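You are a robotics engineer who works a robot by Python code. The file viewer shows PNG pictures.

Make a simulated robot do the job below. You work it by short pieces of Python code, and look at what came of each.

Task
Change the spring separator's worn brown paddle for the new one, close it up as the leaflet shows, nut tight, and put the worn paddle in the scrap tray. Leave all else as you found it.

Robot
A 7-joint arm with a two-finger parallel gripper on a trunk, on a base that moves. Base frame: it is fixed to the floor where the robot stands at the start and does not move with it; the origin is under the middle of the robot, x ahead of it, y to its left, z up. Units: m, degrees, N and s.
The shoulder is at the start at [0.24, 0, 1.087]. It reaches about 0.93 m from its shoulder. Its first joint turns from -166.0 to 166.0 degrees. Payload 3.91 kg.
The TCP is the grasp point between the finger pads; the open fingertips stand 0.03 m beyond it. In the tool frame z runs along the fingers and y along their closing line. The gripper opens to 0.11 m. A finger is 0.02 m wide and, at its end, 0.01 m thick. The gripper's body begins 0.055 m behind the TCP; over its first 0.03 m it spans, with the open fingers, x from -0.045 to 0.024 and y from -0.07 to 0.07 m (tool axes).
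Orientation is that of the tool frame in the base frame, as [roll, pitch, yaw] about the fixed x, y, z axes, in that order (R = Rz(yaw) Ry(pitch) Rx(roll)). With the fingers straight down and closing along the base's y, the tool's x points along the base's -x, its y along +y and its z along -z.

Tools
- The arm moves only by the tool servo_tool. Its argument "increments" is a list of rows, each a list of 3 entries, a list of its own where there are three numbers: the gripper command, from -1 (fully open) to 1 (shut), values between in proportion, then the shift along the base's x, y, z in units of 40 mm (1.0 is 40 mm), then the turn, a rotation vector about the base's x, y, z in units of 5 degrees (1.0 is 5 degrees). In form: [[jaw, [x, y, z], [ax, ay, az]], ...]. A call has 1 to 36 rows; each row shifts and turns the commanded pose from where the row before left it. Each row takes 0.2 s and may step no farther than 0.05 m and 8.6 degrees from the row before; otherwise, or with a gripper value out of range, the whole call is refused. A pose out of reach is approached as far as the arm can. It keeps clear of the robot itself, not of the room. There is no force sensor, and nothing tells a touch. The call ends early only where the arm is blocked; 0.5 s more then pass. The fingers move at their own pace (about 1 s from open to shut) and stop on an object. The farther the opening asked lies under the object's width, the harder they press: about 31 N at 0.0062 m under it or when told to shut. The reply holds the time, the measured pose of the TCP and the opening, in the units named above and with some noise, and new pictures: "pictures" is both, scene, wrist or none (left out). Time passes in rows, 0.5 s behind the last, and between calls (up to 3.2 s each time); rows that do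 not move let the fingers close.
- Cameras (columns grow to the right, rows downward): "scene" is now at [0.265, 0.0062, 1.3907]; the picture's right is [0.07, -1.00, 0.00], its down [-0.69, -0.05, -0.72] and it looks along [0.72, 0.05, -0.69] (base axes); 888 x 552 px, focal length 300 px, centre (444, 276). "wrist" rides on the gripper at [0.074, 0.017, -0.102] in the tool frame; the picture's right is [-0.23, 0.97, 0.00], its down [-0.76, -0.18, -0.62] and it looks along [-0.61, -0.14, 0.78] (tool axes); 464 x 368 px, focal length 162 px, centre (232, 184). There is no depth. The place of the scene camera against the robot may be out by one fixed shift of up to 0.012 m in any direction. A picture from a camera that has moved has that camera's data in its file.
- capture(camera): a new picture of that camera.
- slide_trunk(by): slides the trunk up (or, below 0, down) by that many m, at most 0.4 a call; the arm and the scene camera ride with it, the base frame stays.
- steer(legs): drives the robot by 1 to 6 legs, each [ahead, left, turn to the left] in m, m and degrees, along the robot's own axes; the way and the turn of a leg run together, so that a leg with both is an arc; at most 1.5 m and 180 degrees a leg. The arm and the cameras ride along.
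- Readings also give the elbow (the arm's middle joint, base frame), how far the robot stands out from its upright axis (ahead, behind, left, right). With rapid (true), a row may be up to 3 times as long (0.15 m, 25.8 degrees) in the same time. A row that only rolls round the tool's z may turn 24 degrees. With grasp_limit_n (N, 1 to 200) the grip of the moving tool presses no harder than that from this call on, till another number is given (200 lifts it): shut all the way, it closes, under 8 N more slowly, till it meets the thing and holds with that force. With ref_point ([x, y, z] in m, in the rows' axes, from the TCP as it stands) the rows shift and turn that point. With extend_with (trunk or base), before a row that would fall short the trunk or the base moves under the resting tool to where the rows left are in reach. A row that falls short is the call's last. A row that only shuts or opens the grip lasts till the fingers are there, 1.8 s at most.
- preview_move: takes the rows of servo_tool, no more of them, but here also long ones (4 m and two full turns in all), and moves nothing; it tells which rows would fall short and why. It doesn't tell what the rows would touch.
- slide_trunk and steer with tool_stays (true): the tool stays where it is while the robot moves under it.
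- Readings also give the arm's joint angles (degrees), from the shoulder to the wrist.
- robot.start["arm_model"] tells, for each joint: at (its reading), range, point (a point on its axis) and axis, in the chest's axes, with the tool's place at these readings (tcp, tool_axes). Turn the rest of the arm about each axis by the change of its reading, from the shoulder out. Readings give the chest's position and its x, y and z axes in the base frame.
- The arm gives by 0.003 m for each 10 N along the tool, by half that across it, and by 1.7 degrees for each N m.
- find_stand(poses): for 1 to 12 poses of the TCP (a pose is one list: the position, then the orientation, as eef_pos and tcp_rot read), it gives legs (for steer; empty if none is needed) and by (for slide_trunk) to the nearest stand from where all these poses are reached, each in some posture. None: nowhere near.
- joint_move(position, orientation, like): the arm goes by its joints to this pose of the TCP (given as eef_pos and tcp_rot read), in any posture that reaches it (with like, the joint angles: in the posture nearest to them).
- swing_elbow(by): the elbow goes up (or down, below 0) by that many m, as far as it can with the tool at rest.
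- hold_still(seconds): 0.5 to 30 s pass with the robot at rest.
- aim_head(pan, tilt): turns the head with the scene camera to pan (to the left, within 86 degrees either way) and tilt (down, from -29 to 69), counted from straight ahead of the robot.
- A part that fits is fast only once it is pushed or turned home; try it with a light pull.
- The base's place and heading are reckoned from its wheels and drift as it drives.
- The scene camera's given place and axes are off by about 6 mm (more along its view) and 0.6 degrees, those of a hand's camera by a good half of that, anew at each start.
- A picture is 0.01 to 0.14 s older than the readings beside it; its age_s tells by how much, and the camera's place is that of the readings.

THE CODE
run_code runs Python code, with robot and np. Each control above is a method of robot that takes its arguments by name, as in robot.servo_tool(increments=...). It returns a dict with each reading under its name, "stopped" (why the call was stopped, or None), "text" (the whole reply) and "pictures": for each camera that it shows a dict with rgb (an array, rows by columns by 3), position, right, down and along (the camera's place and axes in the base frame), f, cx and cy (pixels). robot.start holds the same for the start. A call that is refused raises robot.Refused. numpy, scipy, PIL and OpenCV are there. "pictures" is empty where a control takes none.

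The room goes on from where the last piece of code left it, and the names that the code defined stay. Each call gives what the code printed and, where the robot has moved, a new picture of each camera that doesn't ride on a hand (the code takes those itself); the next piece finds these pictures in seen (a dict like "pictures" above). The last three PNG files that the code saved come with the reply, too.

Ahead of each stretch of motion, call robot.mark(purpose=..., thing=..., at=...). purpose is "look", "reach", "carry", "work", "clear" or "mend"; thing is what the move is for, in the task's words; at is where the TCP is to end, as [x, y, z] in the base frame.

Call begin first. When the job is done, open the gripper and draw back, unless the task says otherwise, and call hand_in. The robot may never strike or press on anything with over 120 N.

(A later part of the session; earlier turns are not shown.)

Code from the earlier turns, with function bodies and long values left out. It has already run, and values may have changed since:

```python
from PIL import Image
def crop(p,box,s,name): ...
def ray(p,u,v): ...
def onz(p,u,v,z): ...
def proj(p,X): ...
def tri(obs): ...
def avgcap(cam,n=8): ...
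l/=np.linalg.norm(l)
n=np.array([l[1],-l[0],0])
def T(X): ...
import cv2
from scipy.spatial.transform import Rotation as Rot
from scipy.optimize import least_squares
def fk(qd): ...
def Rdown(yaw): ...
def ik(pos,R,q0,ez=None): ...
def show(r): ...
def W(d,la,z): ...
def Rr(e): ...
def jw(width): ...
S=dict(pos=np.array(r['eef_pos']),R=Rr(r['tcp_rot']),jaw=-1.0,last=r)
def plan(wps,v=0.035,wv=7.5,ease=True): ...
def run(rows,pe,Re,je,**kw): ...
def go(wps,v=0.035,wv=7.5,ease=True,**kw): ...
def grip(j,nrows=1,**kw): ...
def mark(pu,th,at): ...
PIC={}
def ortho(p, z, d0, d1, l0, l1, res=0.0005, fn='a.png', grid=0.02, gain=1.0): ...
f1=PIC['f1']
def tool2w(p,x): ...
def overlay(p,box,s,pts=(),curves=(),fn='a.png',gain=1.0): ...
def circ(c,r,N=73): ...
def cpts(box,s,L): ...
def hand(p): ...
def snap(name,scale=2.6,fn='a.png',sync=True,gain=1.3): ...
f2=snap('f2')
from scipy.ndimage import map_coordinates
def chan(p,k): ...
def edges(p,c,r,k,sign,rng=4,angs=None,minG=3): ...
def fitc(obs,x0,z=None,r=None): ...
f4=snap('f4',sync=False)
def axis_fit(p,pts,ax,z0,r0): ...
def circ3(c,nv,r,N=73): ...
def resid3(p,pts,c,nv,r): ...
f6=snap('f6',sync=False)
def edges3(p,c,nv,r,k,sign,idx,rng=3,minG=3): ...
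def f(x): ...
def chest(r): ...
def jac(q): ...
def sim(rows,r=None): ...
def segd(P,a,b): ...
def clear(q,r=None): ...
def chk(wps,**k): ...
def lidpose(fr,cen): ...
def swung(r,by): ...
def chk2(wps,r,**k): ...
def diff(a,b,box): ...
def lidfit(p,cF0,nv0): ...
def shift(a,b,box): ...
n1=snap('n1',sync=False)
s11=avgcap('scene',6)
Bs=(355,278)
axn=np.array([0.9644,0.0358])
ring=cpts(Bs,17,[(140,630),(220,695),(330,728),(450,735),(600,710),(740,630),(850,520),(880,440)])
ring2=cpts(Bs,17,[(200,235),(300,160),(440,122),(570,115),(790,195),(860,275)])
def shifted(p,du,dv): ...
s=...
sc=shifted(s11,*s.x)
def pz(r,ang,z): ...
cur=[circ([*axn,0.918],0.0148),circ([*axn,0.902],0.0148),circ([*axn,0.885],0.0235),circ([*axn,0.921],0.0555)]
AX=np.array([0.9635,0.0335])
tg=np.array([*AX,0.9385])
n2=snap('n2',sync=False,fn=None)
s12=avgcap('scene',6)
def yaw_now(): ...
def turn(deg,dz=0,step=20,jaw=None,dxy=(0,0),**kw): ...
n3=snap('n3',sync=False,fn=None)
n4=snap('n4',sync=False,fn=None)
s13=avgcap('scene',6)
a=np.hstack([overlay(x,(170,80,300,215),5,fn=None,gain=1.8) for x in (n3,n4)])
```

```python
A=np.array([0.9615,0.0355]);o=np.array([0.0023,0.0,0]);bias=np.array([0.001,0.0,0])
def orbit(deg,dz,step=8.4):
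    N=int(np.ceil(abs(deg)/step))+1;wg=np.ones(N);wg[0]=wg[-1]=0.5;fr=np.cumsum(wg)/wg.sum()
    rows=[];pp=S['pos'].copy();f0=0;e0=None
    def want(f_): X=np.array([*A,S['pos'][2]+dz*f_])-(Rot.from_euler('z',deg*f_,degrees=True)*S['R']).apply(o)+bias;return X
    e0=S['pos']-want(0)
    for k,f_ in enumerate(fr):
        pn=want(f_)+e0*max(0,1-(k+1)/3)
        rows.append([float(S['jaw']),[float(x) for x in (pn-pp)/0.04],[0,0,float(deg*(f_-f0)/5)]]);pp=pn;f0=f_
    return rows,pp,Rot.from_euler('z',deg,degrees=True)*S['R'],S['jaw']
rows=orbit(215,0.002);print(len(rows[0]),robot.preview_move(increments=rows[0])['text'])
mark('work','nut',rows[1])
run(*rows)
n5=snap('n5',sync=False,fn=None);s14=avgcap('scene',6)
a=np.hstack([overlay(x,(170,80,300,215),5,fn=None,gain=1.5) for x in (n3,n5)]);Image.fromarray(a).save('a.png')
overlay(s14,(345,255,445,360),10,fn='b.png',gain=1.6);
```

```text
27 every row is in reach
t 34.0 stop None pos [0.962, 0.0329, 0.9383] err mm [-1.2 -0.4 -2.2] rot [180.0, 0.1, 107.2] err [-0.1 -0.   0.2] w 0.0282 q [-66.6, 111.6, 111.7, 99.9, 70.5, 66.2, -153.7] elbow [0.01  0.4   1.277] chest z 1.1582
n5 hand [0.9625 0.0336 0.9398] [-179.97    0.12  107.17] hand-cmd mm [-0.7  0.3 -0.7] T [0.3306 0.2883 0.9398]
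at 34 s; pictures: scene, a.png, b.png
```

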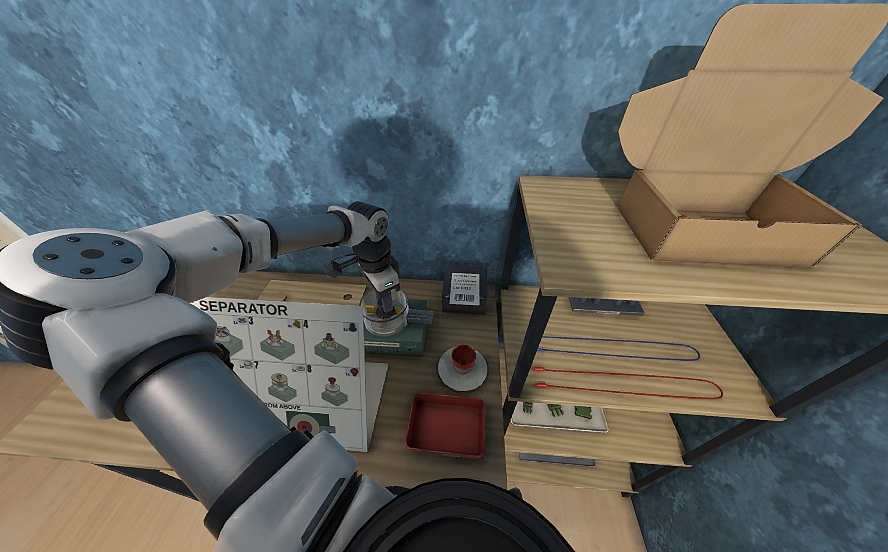

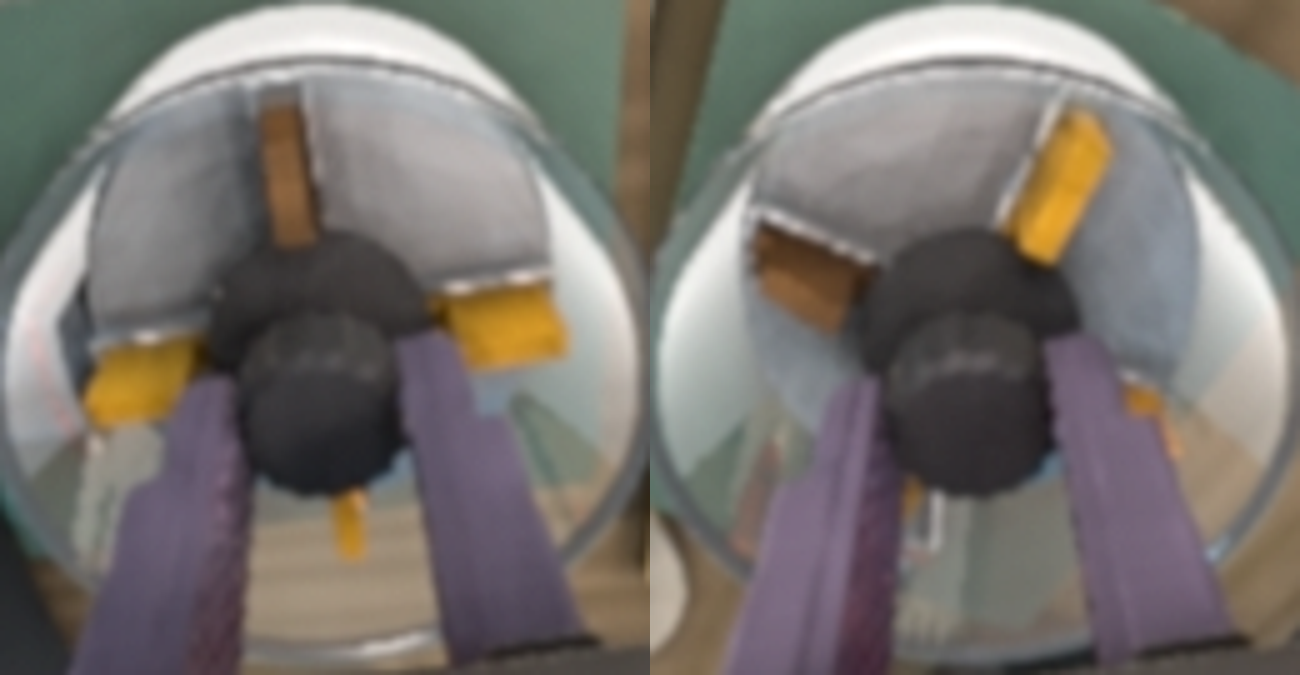

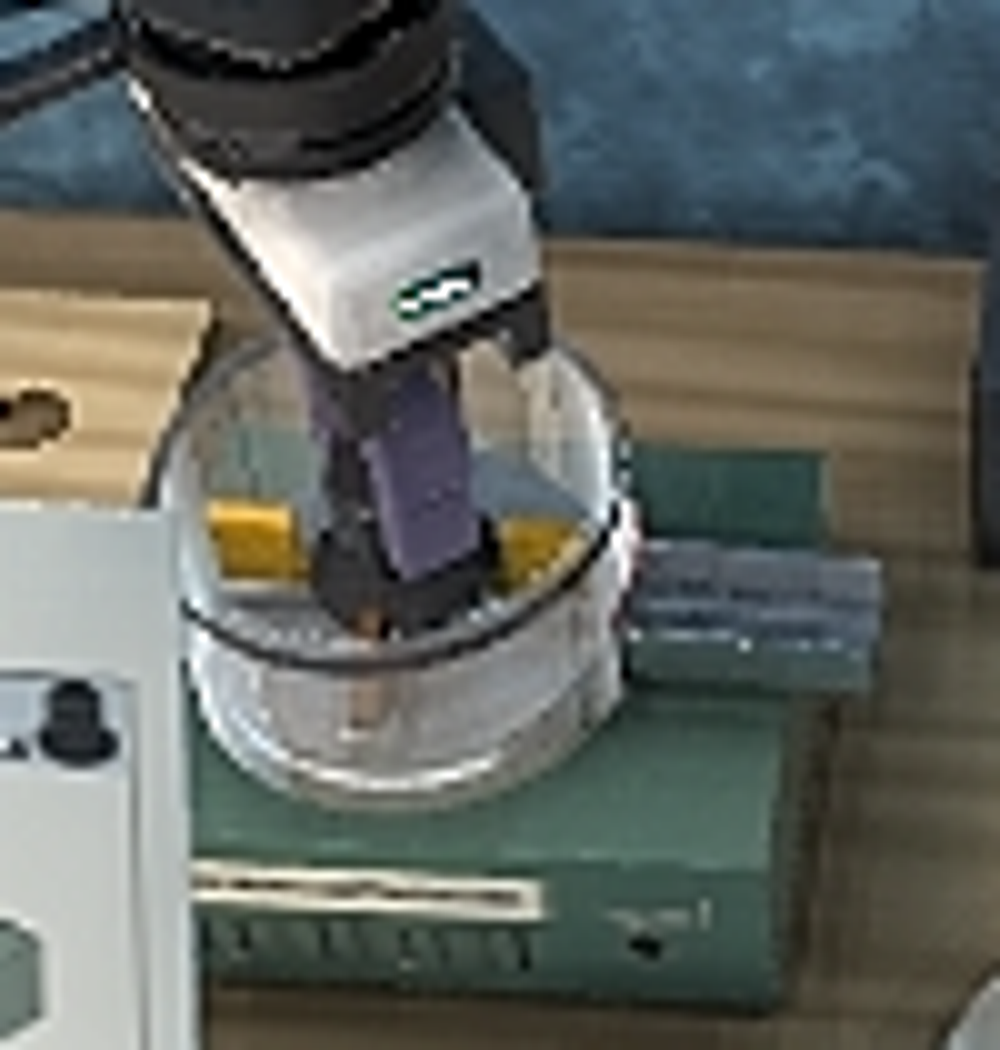

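```python
mark('work','nut',S['pos']+[0,0,0.004])
go([(S['pos']+[0,0,0.004],None,None)],v=0.004)
n6=snap('n6',sync=False,fn=None)
a=np.hstack([overlay(x,(170,80,300,215),5,fn=None,gain=1.5) for x in (n5,n6)]);Image.fromarray(a).save('a.png')
print('paddle shift',shift(n5,n6,(175,110,215,150)),'knob shift',shift(n5,n6,(215,135,255,185)))
```

```text
t 34.6 stop None pos [0.962, 0.0329, 0.9384] err mm [-1.2 -0.4 -6.1] rot [-179.9, 0.1, 107.2] err [-0.1  0.1  0.2] w 0.0282 q [-66.7, 111.7, 111.7, 100.0, 70.4, 66.2, -153.8] elbow [0.012 0.399 1.276] chest z 1.1577
n6 hand [0.9626 0.0335 0.9399] [-179.92    0.1   107.23] hand-cmd mm [-0.6  0.2 -4.6] T [0.3307 0.2882 0.9399]
paddle shift [-0.03 -0.27] knob shift [ 0.   -0.05]
at 35 s; pictures: scene, a.png
```

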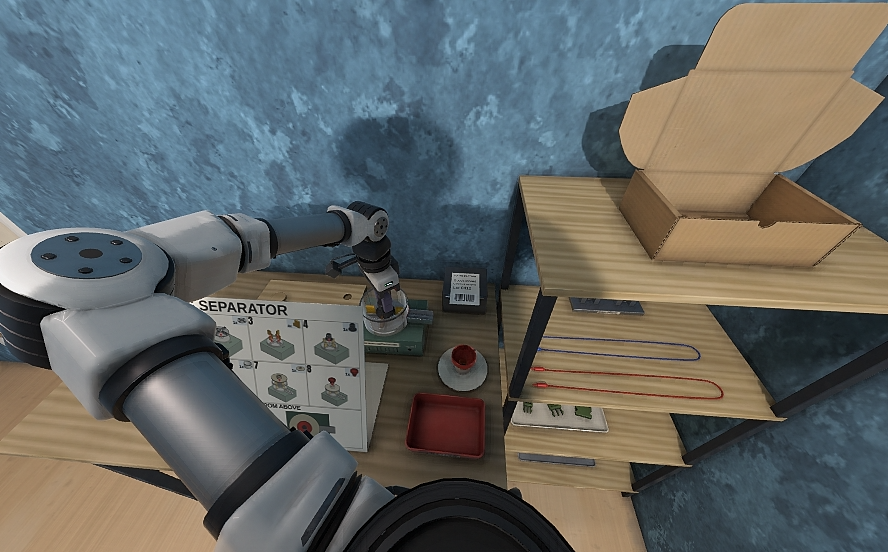

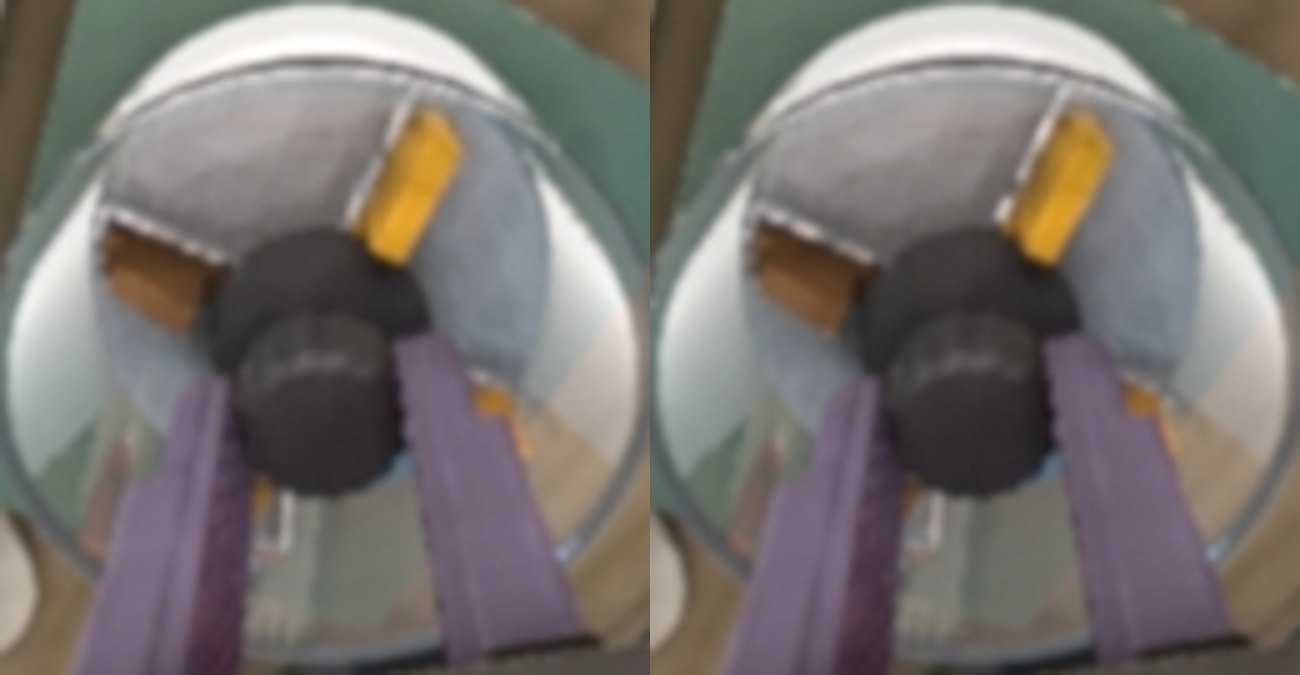

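```python
mark('work','nut',[*A,0.940])
go([(np.array([*A,0.9402])+bias,None,jw(0.042))],v=0.01)
run(*turn(-314,0,23))
n7=snap('n7',sync=False,fn=None)
grip(1)
n8=snap('n8',sync=False,fn=None)
run(*turn(324,0,20))
n9=snap('n9',sync=False,fn=None)
a=np.hstack([overlay(x,(170,80,300,215),3.5,fn=None,gain=1.5) for x in (n7,n8,n9)]);Image.fromarray(a).save('a.png')
```

```text
t 35.7 stop None pos [0.9636, 0.0345, 0.9412] err mm [ 1.1 -1.   1. ] rot [179.9, 0.2, 107.0] err [-0.2 -0.2  0. ] w 0.0425 q [-66.7, 111.7, 111.6, 99.7, 70.5, 66.2, -153.3] elbow [0.012 0.399 1.276] chest z 1.1582
t 39.0 stop None pos [0.9623, 0.0349, 0.9408] err mm [-0.2 -0.6  0.6] rot [-180.0, 0.0, 152.7] err [-0.   0.  -0.3] w 0.0425 q [-70.8, 96.4, 97.0, 99.8, 84.8, 82.1, 157.5] elbow [-0.002  0.427  1.192] chest z 1.1569
n7 hand [0.9613 0.0349 0.9412] [-179.95   -0.02  152.67] hand-cmd mm [-1.2 -0.6  1. ] T [0.3289 0.289  0.9412]
t 40.0 stop None pos [0.9621, 0.0346, 0.9407] err mm [-0.4 -0.9  0.5] rot [-179.8, 0.0, 152.9] err [-0.2  0.1 -0.1] w 0.0282 q [-70.8, 96.4, 97.0, 99.9, 84.8, 82.1, 157.2] elbow [-0.002  0.427  1.192] chest z 1.1569
n8 hand [0.9611 0.0346 0.9411] [-179.92   -0.03  152.88] hand-cmd mm [-1.4 -0.9  0.9] T [0.3289 0.2888 0.9411]
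t 44.0 stop None pos [0.96, 0.0345, 0.9426] err mm [-2.5 -1.   2.4] rot [180.0, 0.3, 117.2] err [-0.3 -0.1  0.2] w 0.0282 q [-66.5, 112.3, 112.1, 99.9, 69.8, 65.8, -163.3] elbow [0.014 0.396 1.284] chest z 1.1595
n9 hand [0.9616 0.0347 0.942 ] [179.93   0.23 117.14] hand-cmd mm [-0.9 -0.8  1.8] T [0.3293 0.289  0.942 ]
at 44 s; pictures: scene, a.png
```

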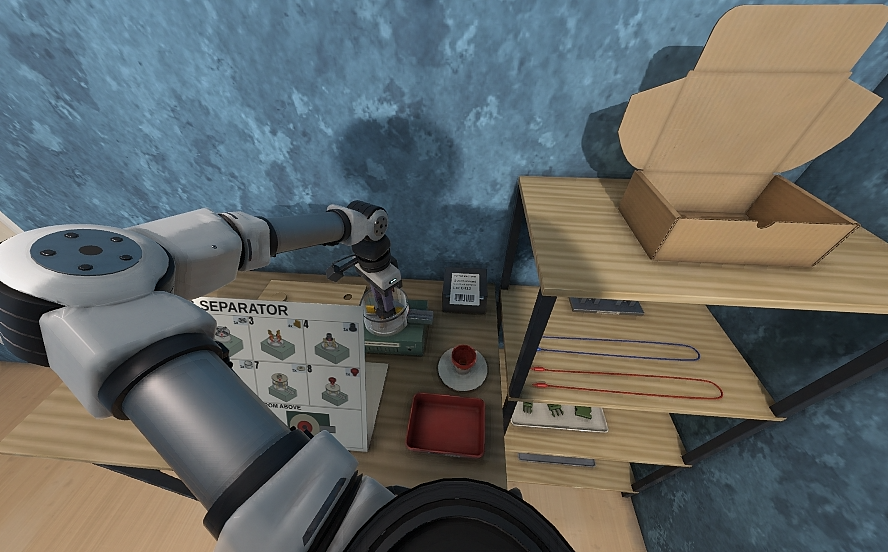

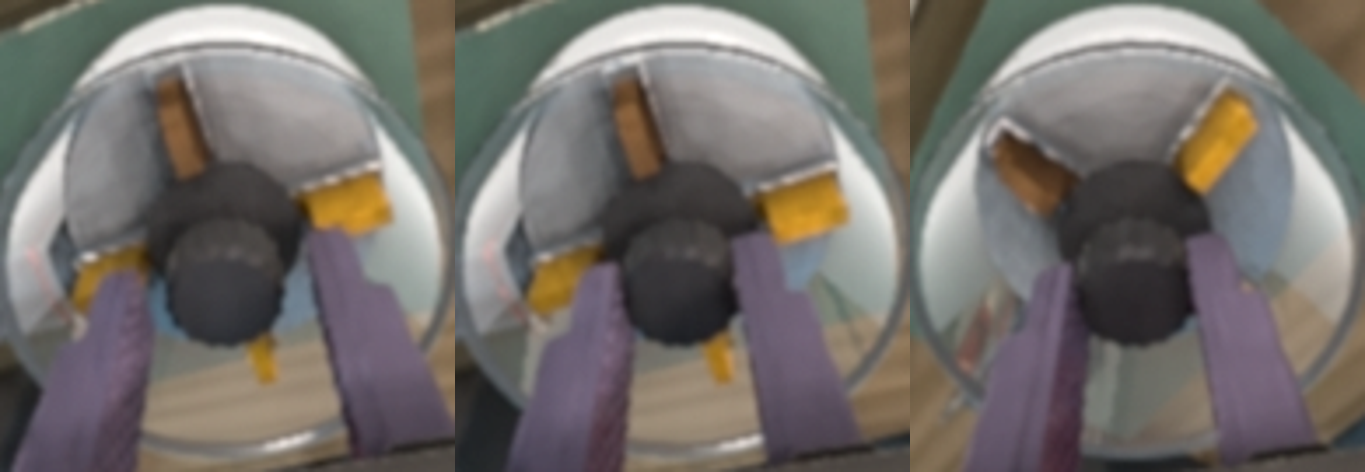

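```python
mark('work','nut',S['pos']+[0,0,0.006])
go([(S['pos']+[0,0,0.006],None,None)],v=0.004)
n10=snap('n10',sync=False,fn=None)
a=np.hstack([overlay(x,(170,80,300,215),5,fn=None,gain=1.5) for x in (n9,n10)]);Image.fromarray(a).save('a.png')
```

```text
t 44.7 stop None pos [0.9601, 0.0345, 0.9426] err mm [-2.4 -1.  -3.6] rot [-179.9, 0.0, 117.0] err [-0.   0.1  0. ] w 0.0282 q [-66.7, 112.5, 112.0, 100.1, 69.7, 65.8, -163.2] elbow [0.011 0.397 1.284] chest z 1.1582
n10 hand [0.9626 0.0353 0.9427] [-179.96    0.2   117.11] hand-cmd mm [ 0.1 -0.2 -3.5] T [0.33   0.2899 0.9427]
at 45 s; pictures: scene, a.png
```

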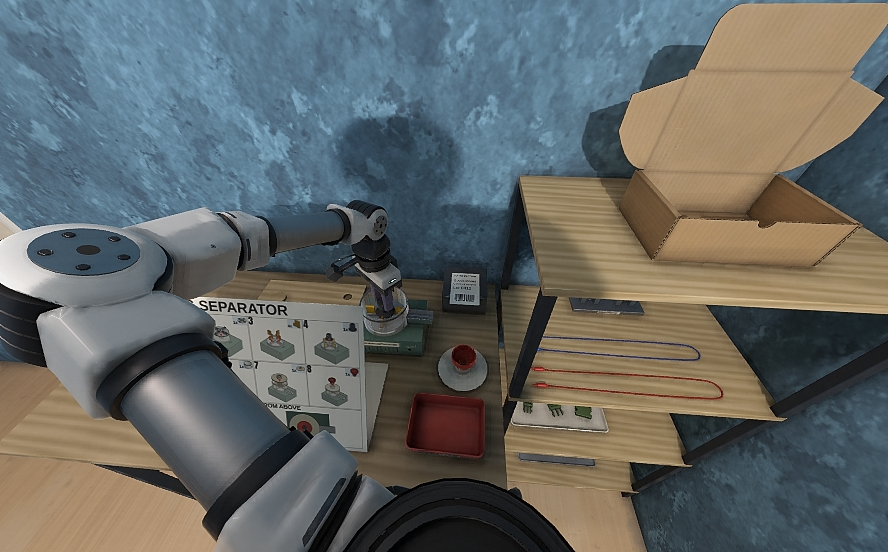

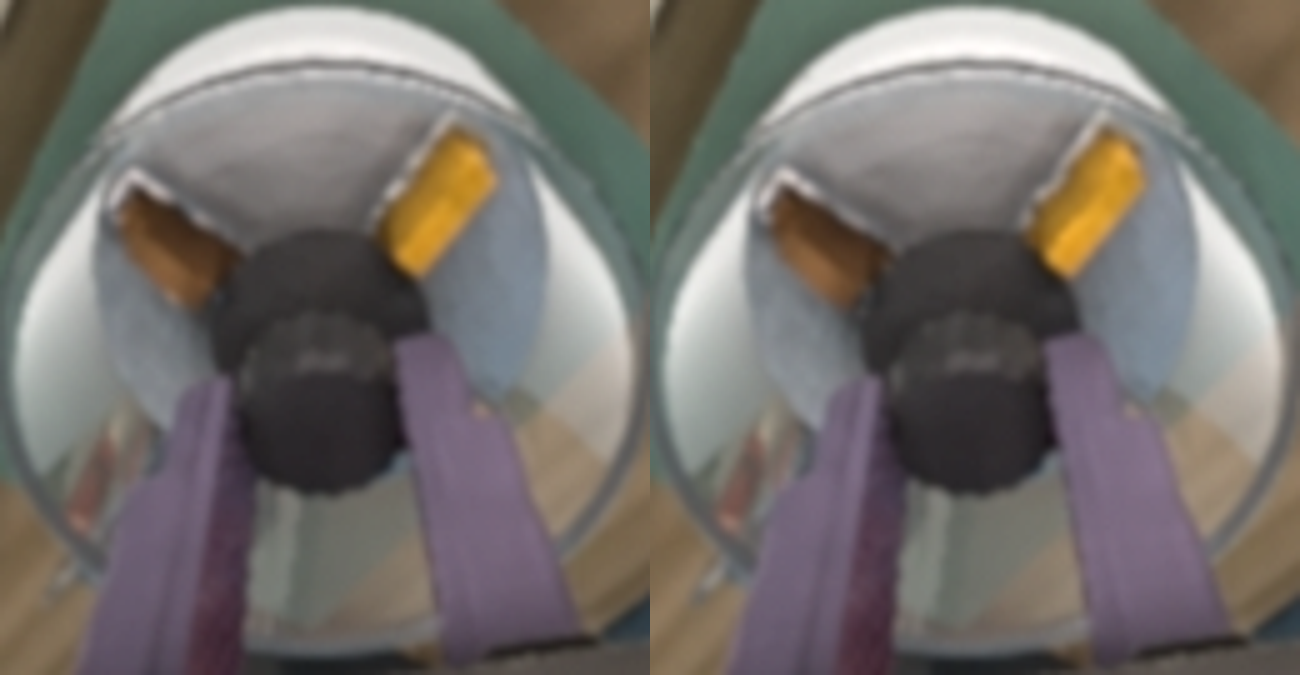

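```python
def stroke(zc,deg_back,deg_fwd,lift,name):
    mark('work','nut',[*A,zc])
    go([(np.array([*A,zc])+bias,None,jw(0.042))],v=0.01)
    run(*turn(deg_back,0,23))
    grip(1)
    a=snap(name+'a',sync=False,fn=None)
    rows,pe,Re,je=turn(deg_fwd,0,20)
    rows=[[1.0,[0,0,lift/0.04],[0,0,0]]]+rows
    run(rows,pe+[0,0,lift],Re,je)
    b=snap(name+'b',sync=False,fn=None)
    Image.fromarray(np.hstack([overlay(x,(170,80,300,215),5,fn=None,gain=1.5) for x in (a,b)])).save('a.png')
stroke(0.9415,-324,324,0.005,'n11')
```

```text
t 45.7 stop None pos [0.9623, 0.0337, 0.9436] err mm [-0.2 -1.8  2.1] rot [-179.9, 0.1, 117.0] err [-0.1  0.  -0. ] w 0.0418 q [-66.4, 112.3, 112.1, 99.7, 69.7, 65.9, -163.1] elbow [0.012 0.396 1.281] chest z 1.1573
t 49.2 stop None pos [0.9605, 0.0335, 0.9422] err mm [-2.  -2.   0.7] rot [-179.8, 0.0, 152.7] err [-0.2  0.1 -0.3] w 0.0418 q [-70.8, 96.1, 96.6, 99.9, 84.8, 82.4, 157.4] elbow [-0.002  0.428  1.191] chest z 1.1557
t 50.2 stop None pos [0.9609, 0.0336, 0.9429] err mm [-1.6 -1.9  1.4] rot [-179.9, 0.0, 152.8] err [-0.1  0.  -0.2] w 0.0285 q [-70.8, 96.3, 96.6, 99.9, 84.9, 82.5, 157.3] elbow [-0.004  0.424  1.19 ] chest z 1.1557
n11a hand [0.9626 0.0357 0.9424] [179.99  -0.02 152.77] hand-cmd mm [0.1 0.2 0.9] T [0.3298 0.2903 0.9424]
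t 54.5 stop None pos [0.9611, 0.0354, 0.9451] err mm [-1.4 -0.1 -1.4] rot [-179.8, 0.1, 117.1] err [-0.2  0.1  0.1] w 0.0285 q [-66.6, 113.2, 112.3, 100.1, 68.8, 65.5, -162.9] elbow [0.011 0.398 1.286] chest z 1.1566
n11b hand [0.9622 0.0354 0.943 ] [-179.98    0.23  117.19] hand-cmd mm [-0.3 -0.1 -3.5] T [0.3295 0.2899 0.943 ]
at 54 s; pictures: scene, a.png
```

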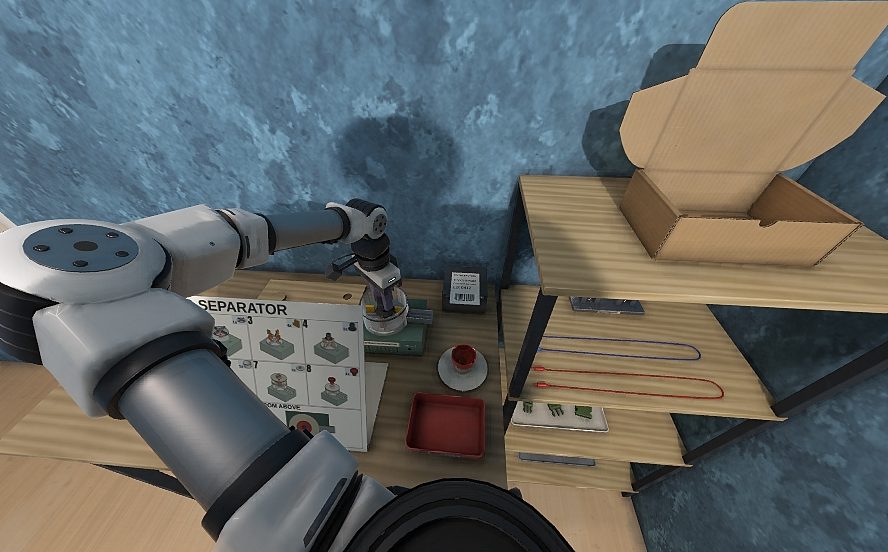

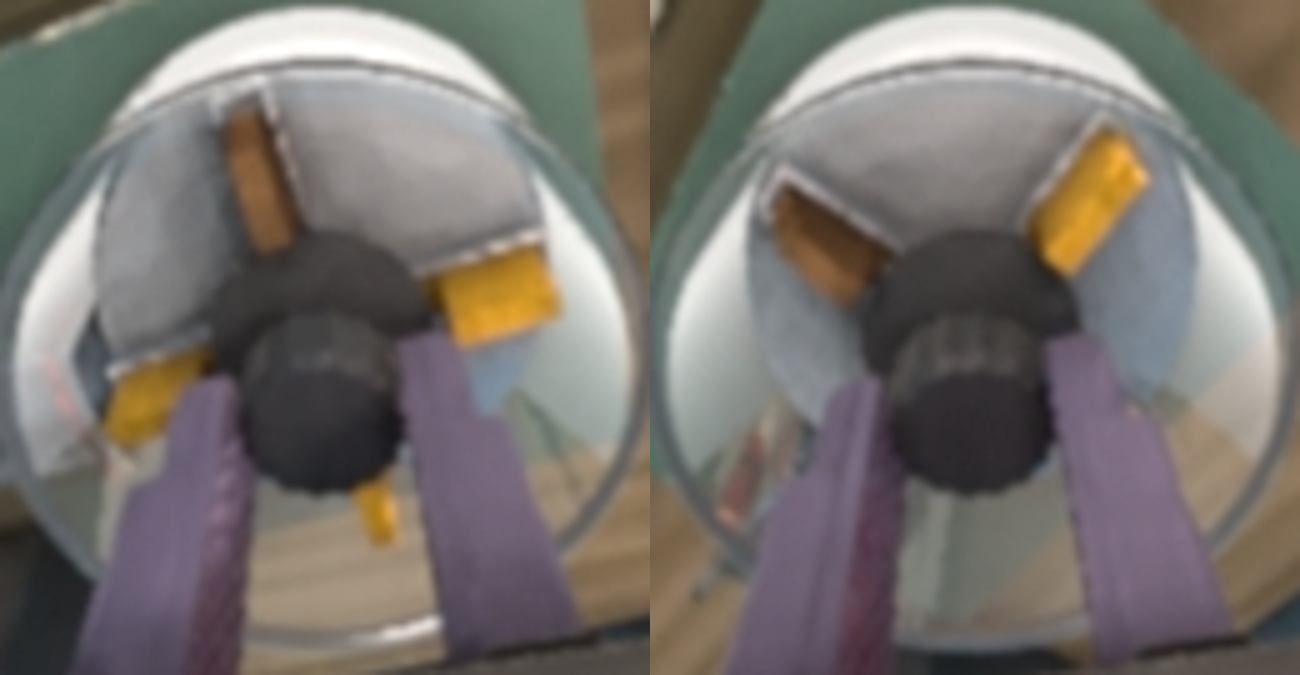

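```python
def gray(p): return cv2.GaussianBlur(p['rgb'].astype(np.float32).mean(2),(0,0),0.6)
def relpose(a,b,z,mask_fn,tr=3):
    """camera shift of b against its given pose, by warping the plane z (static scene)"""
    ga,gb=gray(a),gray(b)
    g=np.mgrid[-0.09:0.09:0.001,-0.09:0.09:0.001].reshape(2,-1).T;X=np.c_[g+axn,np.full(len(g),z)]
    X=X[mask_fn(X)]
    def pr(p,X,d):
        rr=X-p['position']-d;zz=rr@p['along'];return np.c_[p['cx']+p['f']*(rr@p['right'])/zz,p['cy']+p['f']*(rr@p['down'])/zz]
    ua=pr(a,X,np.zeros(3));va=map_coordinates(ga,[ua[:,1]-.5,ua[:,0]-.5],order=1)
    def f(x):
        ub=pr(b,X,x[:3]/1000);return map_coordinates(gb,[ub[:,1]-.5,ub[:,0]-.5],order=1)*x[3]+x[4]-va
    s=least_squares(f,[0,0,0,1,0],loss='soft_l1',f_scale=4,diff_step=None,x_scale=[1,1,1,.05,5]);return s.x[:3]
def front(p):
    dv=p['R'].apply([1,0.2,0])[:2]
    def m(X):
        d=X[:,:2]-axn;rr=np.linalg.norm(d,axis=1);return (rr>0.03)&(rr<0.062)&((d@dv)>-0.002)
    return m
for a_,b_ in (('n9','n10'),('n10','n11b'),('n8','n11a'),('n5','n6'),('n7','n8')):
    a,b=PIC[a_],PIC[b_];d=relpose(a,b,0.885,front(a));print(a_,b_,'hand rise mm',((b['tcp']-a['tcp'])*1000+d).round(2),'knob shift',shift(a,b,(212,122,256,184)))
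def knobtop(p):
    e=edges(p,np.array([*axn,0.918])+ (p['tcp']-n3['tcp'])*[0,0,1],0.0148,'g',1,angs=np.degrees(np.arctan2(*p['R'].apply([-1,-0.2,0])[[1,0]]))+np.arange(-25,26,5),rng=4)
    return np.mean(e,0).round(2)
for k in ('n3','n4','n5','n6','n8','n9','n10','n11a','n11b'):print(k,knobtop(PIC[k]),PIC[k]['tcp'][2].round(4),PIC[k]['eef'][2])
```

```text
n9 n10 hand rise mm [0.14 0.14 0.67] knob shift [ 0.62 -0.04]
n10 n11b hand rise mm [-0.18  0.    0.47] knob shift [ 0.46 -0.09]
n8 n11a hand rise mm [-0.11  0.02  1.29] knob shift [ 0.63 -0.17]
n5 n6 hand rise mm [ 0.05 -0.02  0.08] knob shift [ 0.54 -0.04]
n7 n8 hand rise mm [-0.18 -0.23 -0.1 ] knob shift [ 0.9  -0.05]
n3 [233.78 178.93] 0.9388 0.9376
n4 [228.91 178.44] 0.9374 0.9385
n5 [235.23 178.98] 0.9398 0.9383
n6 [235.15 178.99] 0.9399 0.9384
n8 [236.1  178.65] 0.9411 0.9407
n9 [236.06 178.56] 0.942 0.9426
n10 [234.99 178.61] 0.9427 0.9426
n11a [234.26 178.58] 0.9424 0.9429
n11b [235.36 178.56] 0.943 0.9451
at 54 s; pictures: none, as the robot has not moved
```

```python
def ringz(p):
    a0=np.degrees(np.arctan2(*p['R'].apply([1,0.22,0])[[1,0]]))
    c=np.array([*(p['tcp'][:2]+p['R'].apply([-0.002,0.003,0])[:2]),0.921])
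    e=edges(p,c,0.0535,'g',-1,angs=a0+np.r_[55:100:3,-100:-55:3],rng=3.5,minG=5)
    def f(x): return [(np.linalg.norm(onz(p,u,v,x[2])[:2]-x[:2])-0.0535)*1000 for u,v in e]+list((x[:2]-c[:2])*100)
    s=least_squares(f,c,loss='soft_l1',f_scale=0.15,x_scale=1e-3);return s.x,len(e),np.median(abs(s.fun)).round(2)
for k in ('n2','n3','n4','n5','n6','n7','n8','n9','n10','n11a','n11b'):
    p_=PIC[k];x,m,e=ringz(p_);kt=knobtop(p_)
    # knob height in the hand, from its far edge on the line through the ring's centre
    zs=np.arange(0.91,0.93,0.00005);i=np.argmin([abs(np.linalg.norm(onz(p_,*kt,z)[:2]-x[:2])-0.0148) for z in zs])
    print(k,'ring',x,m,e,'hand over ring',((p_['tcp'][2]-x[2])*1000).round(2),'knob over ring',((zs[i]-x[2])*1000).round(2))
```

```text
n2 ring [0.9648 0.036  0.9212] 30 0.08 hand over ring 16.81 knob over ring -4.12
n3 ring [0.9657 0.0359 0.9221] 28 0.09 hand over ring 16.73 knob over ring -4.61
n4 ring [0.9586 0.0391 0.9252] 22 0.17 hand over ring 12.29 knob over ring -4.86
n5 ring [0.9643 0.0319 0.9221] 30 0.05 hand over ring 17.68 knob over ring -3.99
n6 ring [0.9643 0.0319 0.9221] 30 0.07 hand over ring 17.75 knob over ring -3.86
n7 ring [0.9639 0.0344 0.9216] 30 0.08 hand over ring 19.55 knob over ring -3.33
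n8 ring [0.9639 0.0343 0.9215] 30 0.1 hand over ring 19.59 knob over ring -3.34
n9 ring [0.9641 0.0326 0.9214] 30 0.09 hand over ring 20.6 knob over ring -2.73
n10 ring [0.965  0.0331 0.9222] 30 0.08 hand over ring 20.46 knob over ring -3.01
n11a ring [0.9655 0.0355 0.9216] 30 0.08 hand over ring 20.76 knob over ring -2.51
n11b ring [0.9646 0.0332 0.9211] 30 0.07 hand over ring 21.95 knob over ring -1.61
at 54 s; pictures: none, as the robot has not moved
```

```python
def rep(*ks):
    for k in ks:
        p_=PIC[k];x,m,e=ringz(p_);kt=knobtop(p_)
        print(k,'ring',x,m,e,'hand over ring',((p_['tcp'][2]-x[2])*1000).round(2),'knob px',kt)
stroke(0.942,-324,324,0.005,'n12');rep('n12a','n12b')
```

```text
t 55.3 stop None pos [0.9637, 0.0354, 0.9437] err mm [ 1.2 -0.1  1.7] rot [-179.9, 0.1, 117.1] err [-0.1  0.   0.1] w 0.0421 q [-66.4, 113.0, 112.4, 99.6, 68.8, 65.5, -162.7] elbow [0.012 0.396 1.285] chest z 1.1564
t 59.0 stop None pos [0.9624, 0.0346, 0.9422] err mm [-0.1 -0.9  0.2] rot [179.8, -0.1, 152.7] err [ 0.2 -0.  -0.3] w 0.0421 q [-70.7, 96.6, 96.9, 99.9, 84.8, 82.2, 157.2] elbow [-0.002  0.429  1.194] chest z 1.1564
t 59.9 stop None pos [0.9623, 0.0347, 0.9421] err mm [-0.2 -0.8  0.1] rot [179.7, 0.0, 152.8] err [ 0.3 -0.1 -0.2] w 0.0281 q [-70.7, 96.7, 96.9, 100.0, 84.8, 82.2, 157.1] elbow [-0.002  0.429  1.194] chest z 1.1564
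n12a hand [0.9629 0.0359 0.9429] [179.59  -0.   152.79] hand-cmd mm [0.4 0.4 0.9] T [0.33   0.2906 0.9429]
t 64.2 stop None pos [0.9611, 0.0348, 0.943] err mm [-1.4 -0.7 -4. ] rot [179.9, 0.3, 117.0] err [-0.2 -0.2  0. ] w 0.0281 q [-67.6, 111.1, 109.9, 100.2, 71.1, 67.6, -163.7] elbow [0.009 0.402 1.275] chest z 1.1555
n12b hand [0.9623 0.0353 0.9436] [179.95   0.3  116.89] hand-cmd mm [-0.2 -0.2 -3.4] T [0.3298 0.2898 0.9436]
n12a ring [0.9656 0.0359 0.922 ] 30 0.1 hand over ring 20.91 knob px [233.83 178.97]
n12b ring [0.9647 0.0334 0.9213] 30 0.07 hand over ring 22.27 knob px [235.21 179.02]
at 64 s; pictures: scene, a.png
```

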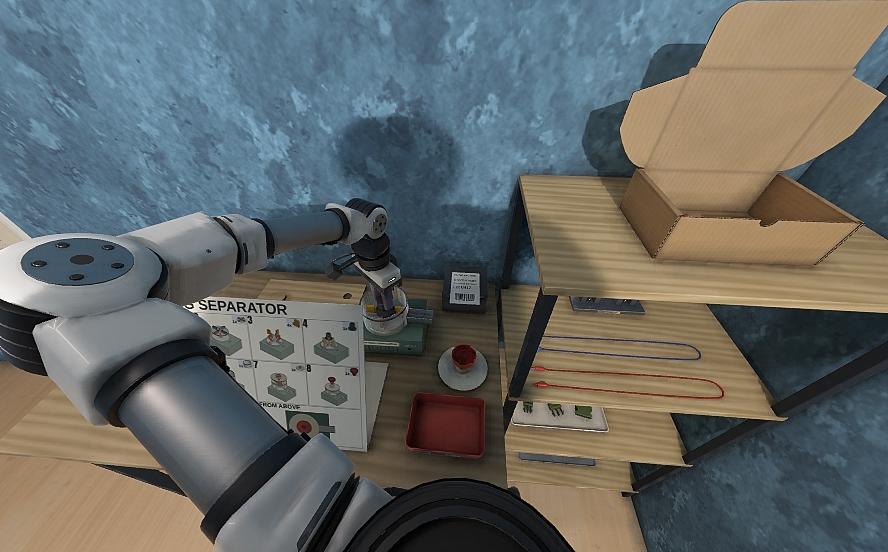

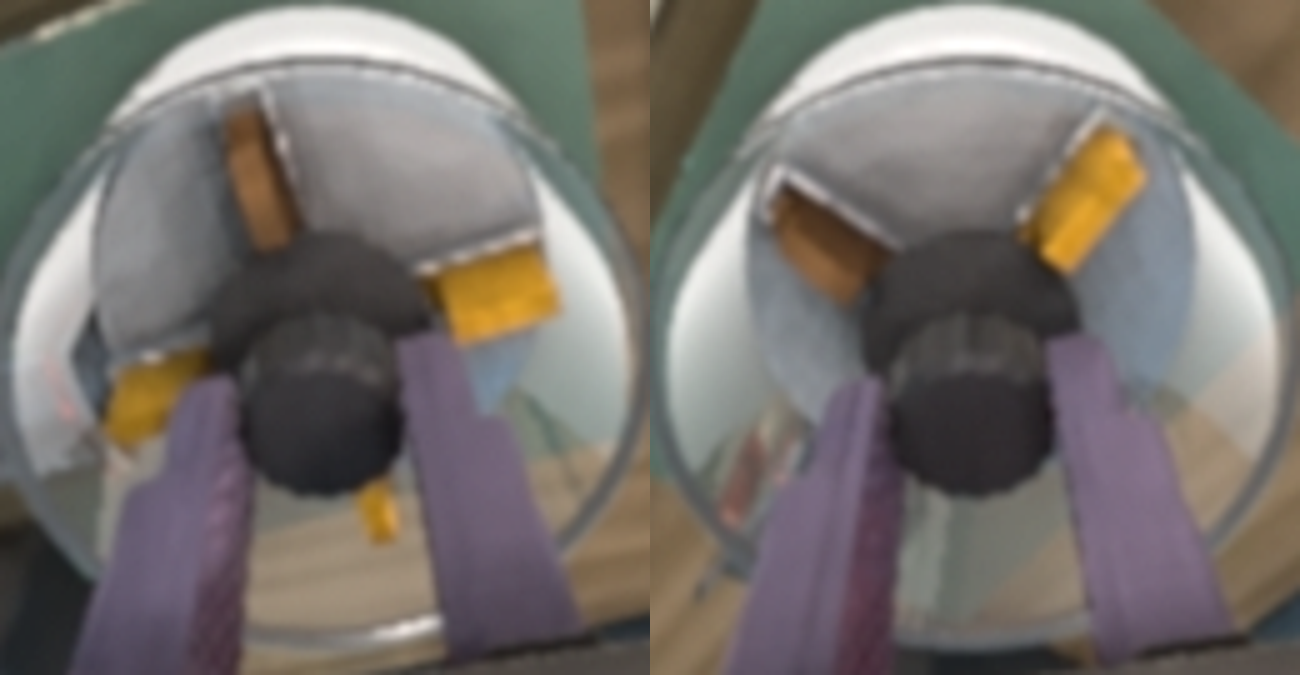

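```python
stroke(0.943,-324,324,0.005,'n13');rep('n13a','n13b')
```

```text
t 65.0 stop None pos [0.9615, 0.0336, 0.944] err mm [-1.  -1.9  1. ] rot [180.0, 0.4, 117.1] err [-0.4 -0.2  0.1] w 0.0417 q [-67.5, 111.1, 109.9, 100.1, 71.1, 67.6, -163.8] elbow [0.009 0.402 1.275] chest z 1.1568
t 68.7 stop None pos [0.9606, 0.0353, 0.9439] err mm [-1.9 -0.2  0.9] rot [-179.9, 0.3, 152.7] err [-0.2 -0.2 -0.3] w 0.0417 q [-71.1, 96.0, 96.1, 100.4, 85.2, 82.7, 157.1] elbow [-0.005  0.428  1.191] chest z 1.1567
t 69.8 stop None pos [0.9608, 0.0348, 0.9435] err mm [-1.7 -0.7  0.5] rot [-179.9, 0.4, 153.3] err [-0.3 -0.3  0.3] w 0.0285 q [-71.1, 96.1, 96.1, 100.3, 85.2, 82.6, 156.7] elbow [-0.004  0.426  1.189] chest z 1.1567
n13a hand [0.9614 0.0345 0.9444] [180.     0.32 153.21] hand-cmd mm [-1.1 -1.   1.4] T [0.3292 0.2887 0.9444]
t 74.0 stop None pos [0.9613, 0.0346, 0.9494] err mm [-1.2 -0.9  1.4] rot [-179.9, 0.2, 117.1] err [-0.2 -0.   0.1] w 0.0284 q [-67.0, 112.7, 110.8, 100.0, 69.4, 66.9, -163.1] elbow [0.012 0.396 1.281] chest z 1.1545
n13b hand [0.9619 0.0343 0.9478] [179.95   0.13 117.02] hand-cmd mm [-0.6 -1.2 -0.2] T [0.3298 0.2887 0.9478]
n13a ring [0.9647 0.034  0.9225] 30 0.08 hand over ring 21.89 knob px [235.97 179.41]
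n13b ring [0.964  0.0323 0.9209] 30 0.07 hand over ring 26.82 knob px [235.92 179.47]
at 74 s; pictures: scene, a.png
```

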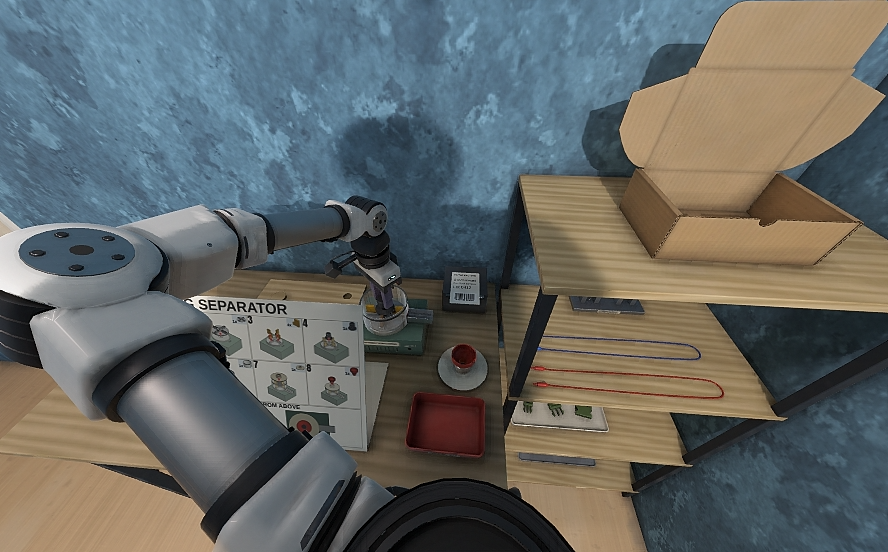

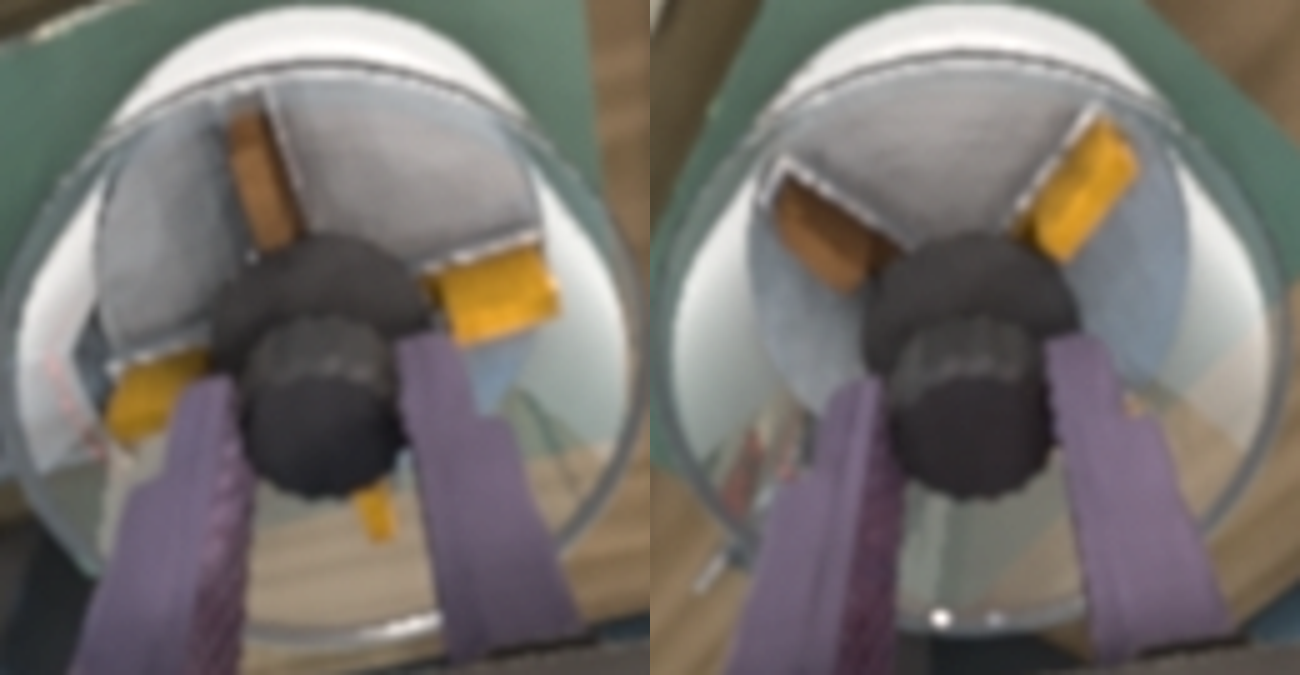

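```python
DM=np.array([0.0022,-0.0026,0])
def cor(p):
    q=dict(p);q['position']=p['position']+p['R'].apply(DM);return q
ims=[overlay(PIC[k],(270,0,464,220),3.3,fn=None,gain=1.2) for k in ('n2','n9')]
Image.fromarray(np.hstack(ims)).save('a.png')
overlay(n4,(0,0,464,280),2.6,fn='b.png',gain=1.1)
overlay(n9,(0,0,464,280),2.6,fn='c.png',gain=1.2)
g=lambda x,y:(x/2.6,y/2.6)
for nm,ob in (('hole',[(cor(f4),*g(776,408)),(cor(n1),*g(817,398)),(cor(n2),150+1066/6,60+670/6),(sc,347.5,296.2)]),('FR',[(cor(f1),270+217/7,50+63/7),(cor(f2),*g(805,164)),(cor(f4),*g(783,161)),(cor(n1),*g(784,121))]),('BR',[(cor(f1),270+48/7,50+812/7),(cor(f2),*g(723,485)),(cor(n2),150+905/6,60+820/6)])):
    X,e=tri(ob);print(nm,T(X),e)
```

```text
hole [0.4293 0.4314 0.8192] [array([-0.1,  0. ]), array([-0.3,  0.2]), array([2. , 0.9]), array([0.6, 0.9])]
FR [0.2637 0.3972 0.8029] [array([-0.1, -1.2]), array([-0.1, -0.3]), array([0.3, 0.5]), array([0.2, 1.2])]
BR [0.4887 0.3947 0.8073] [array([-0.1, -0.1]), array([0.2, 0.4]), array([-0.1, -0.2])]
at 74 s; pictures: a.png, b.png, c.png
```

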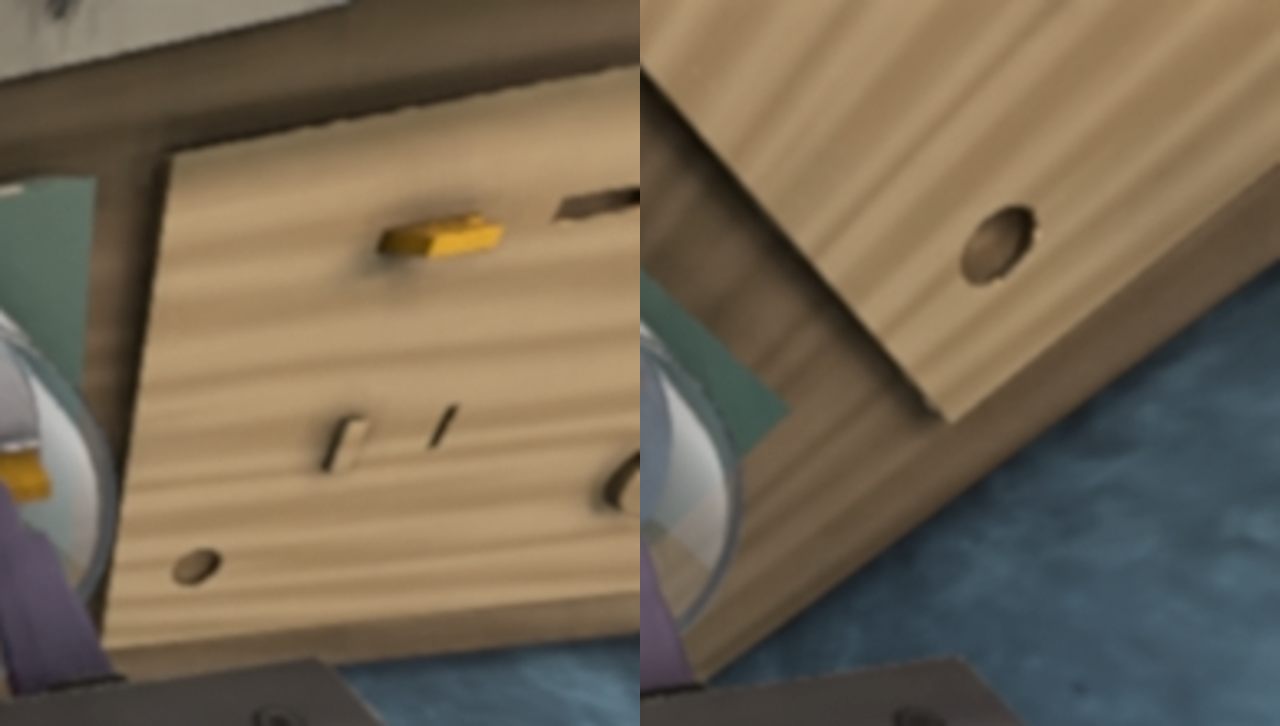

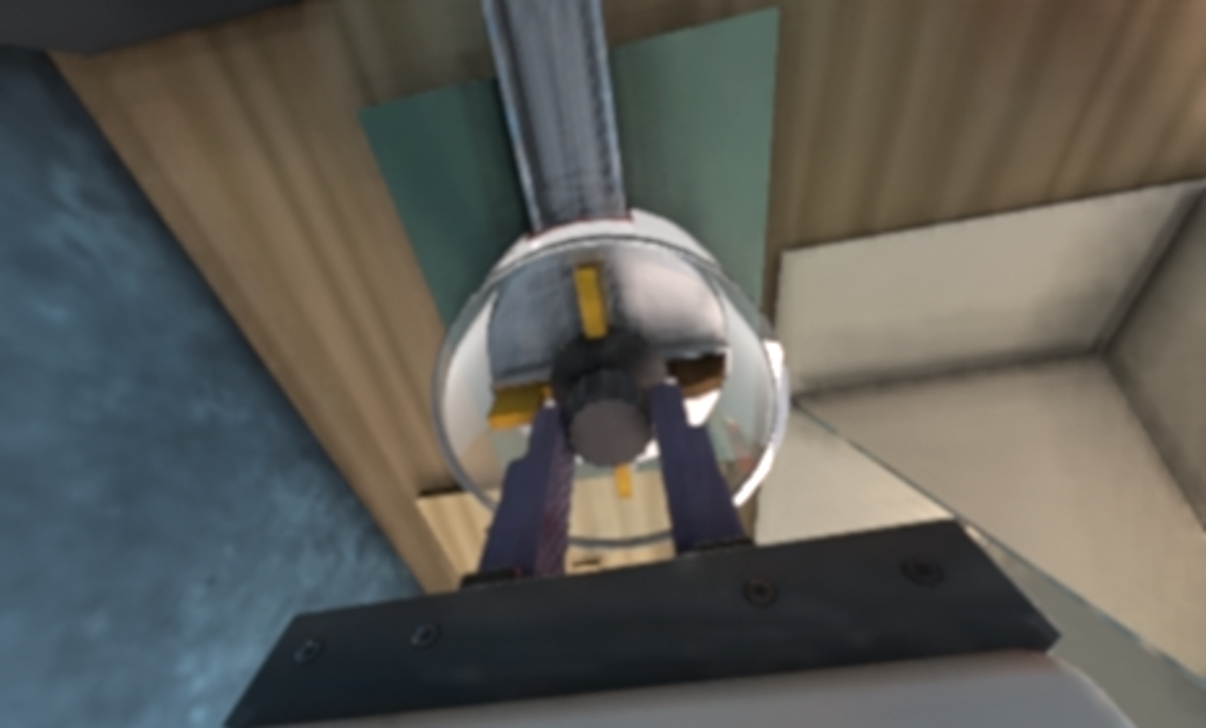

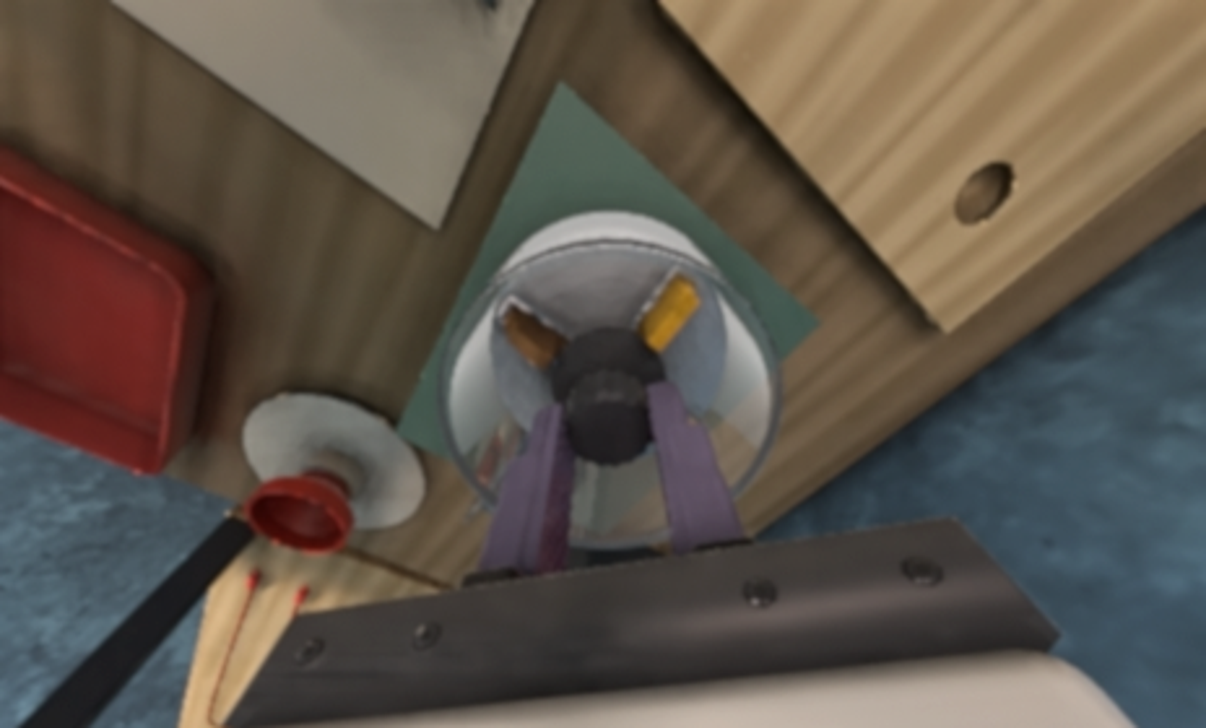

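```python
for nm,ob in (('hole',[(cor(f4),*g(776,408)),(cor(n1),*g(817,398)),(cor(n2),270+196/3.3,567/3.3),(cor(n9),*g(985,193))]),('BR',[(cor(f1),270+48/7,50+812/7),(cor(f2),*g(723,485)),(cor(n2),150+905/6,60+820/6),(cor(n9),*g(947,333)),(cor(n4),*g(417,497))]),('leaf foot',[(cor(f6),1045/2.6,276/2.6),(cor(f2),576/2.6,92/2.6),(cor(n9),*g(439,230)),(cor(n4),*g(783,251)),(cor(n1),*g(551,103))]),('sep FR',[(cor(f6),908/2.6,395/2.6),(cor(f2),389/2.6,165/2.6),(cor(n4),*g(778,8)),(cor(n9),*g(396,430))]),('sep FL',[(cor(n1),*g(728,135)),(cor(n9),*g(562,80)),(cor(n2),270+96/3.3,178/3.3)])):
    X,e=tri(ob);print(nm,T(X),e)
NUT_OFF=dict(pos=S['pos'].copy(),R=S['R'])
NP=W(0.372,0.437,0.872)
up=S['pos']+[0,0,0.055]
wps=[(S['pos']+[0,0,0.03],None,None),(up+(NP-up)*[0.12,0.12,0],110,None),(W(0.365,0.405,0.995),80,None),(W(0.372,0.437,0.945),68,None),(W(0.372,0.437,0.895),68,None)]
chk(wps)
```

```text
hole [0.436  0.4374 0.8078] [array([0.2, 0.2]), array([0.1, 0. ]), array([ 0.1, -0.3]), array([-0.8,  0.6])]
BR [0.487  0.3942 0.8081] [array([-0.1, -0.5]), array([ 0.2, -0. ]), array([-0.1, -0.5]), array([-0.1,  0.2]), array([-1.1,  0.6])]
leaf foot [0.236  0.2736 0.804 ] [array([-0.3, -0.8]), array([ 0. , -0.4]), array([0. , 0.6]), array([0.5, 0.8]), array([0.3, 1.2])]
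sep FR [0.2644 0.1946 0.8614] [array([ 0.2, -1. ]), array([ 0.2, -0. ]), array([0.5, 0.7]), array([0.7, 1. ])]
sep FL [0.262  0.3541 0.8615] [array([0.5, 0.2]), array([-0.1,  0.4]), array([-0.4, -0.5])]
rows 10 min {'fore': np.float64(0.081), 'elb': np.float64(0.122), 'up': np.float64(0.22), 'hand': np.float64(0.127), 'cam': np.float64(0.076)} end [0.023 0.414 1.192] [-66.  98. 110.  72.  76.  74. -92.]
every row is in reach
at 74 s; pictures: scene
```

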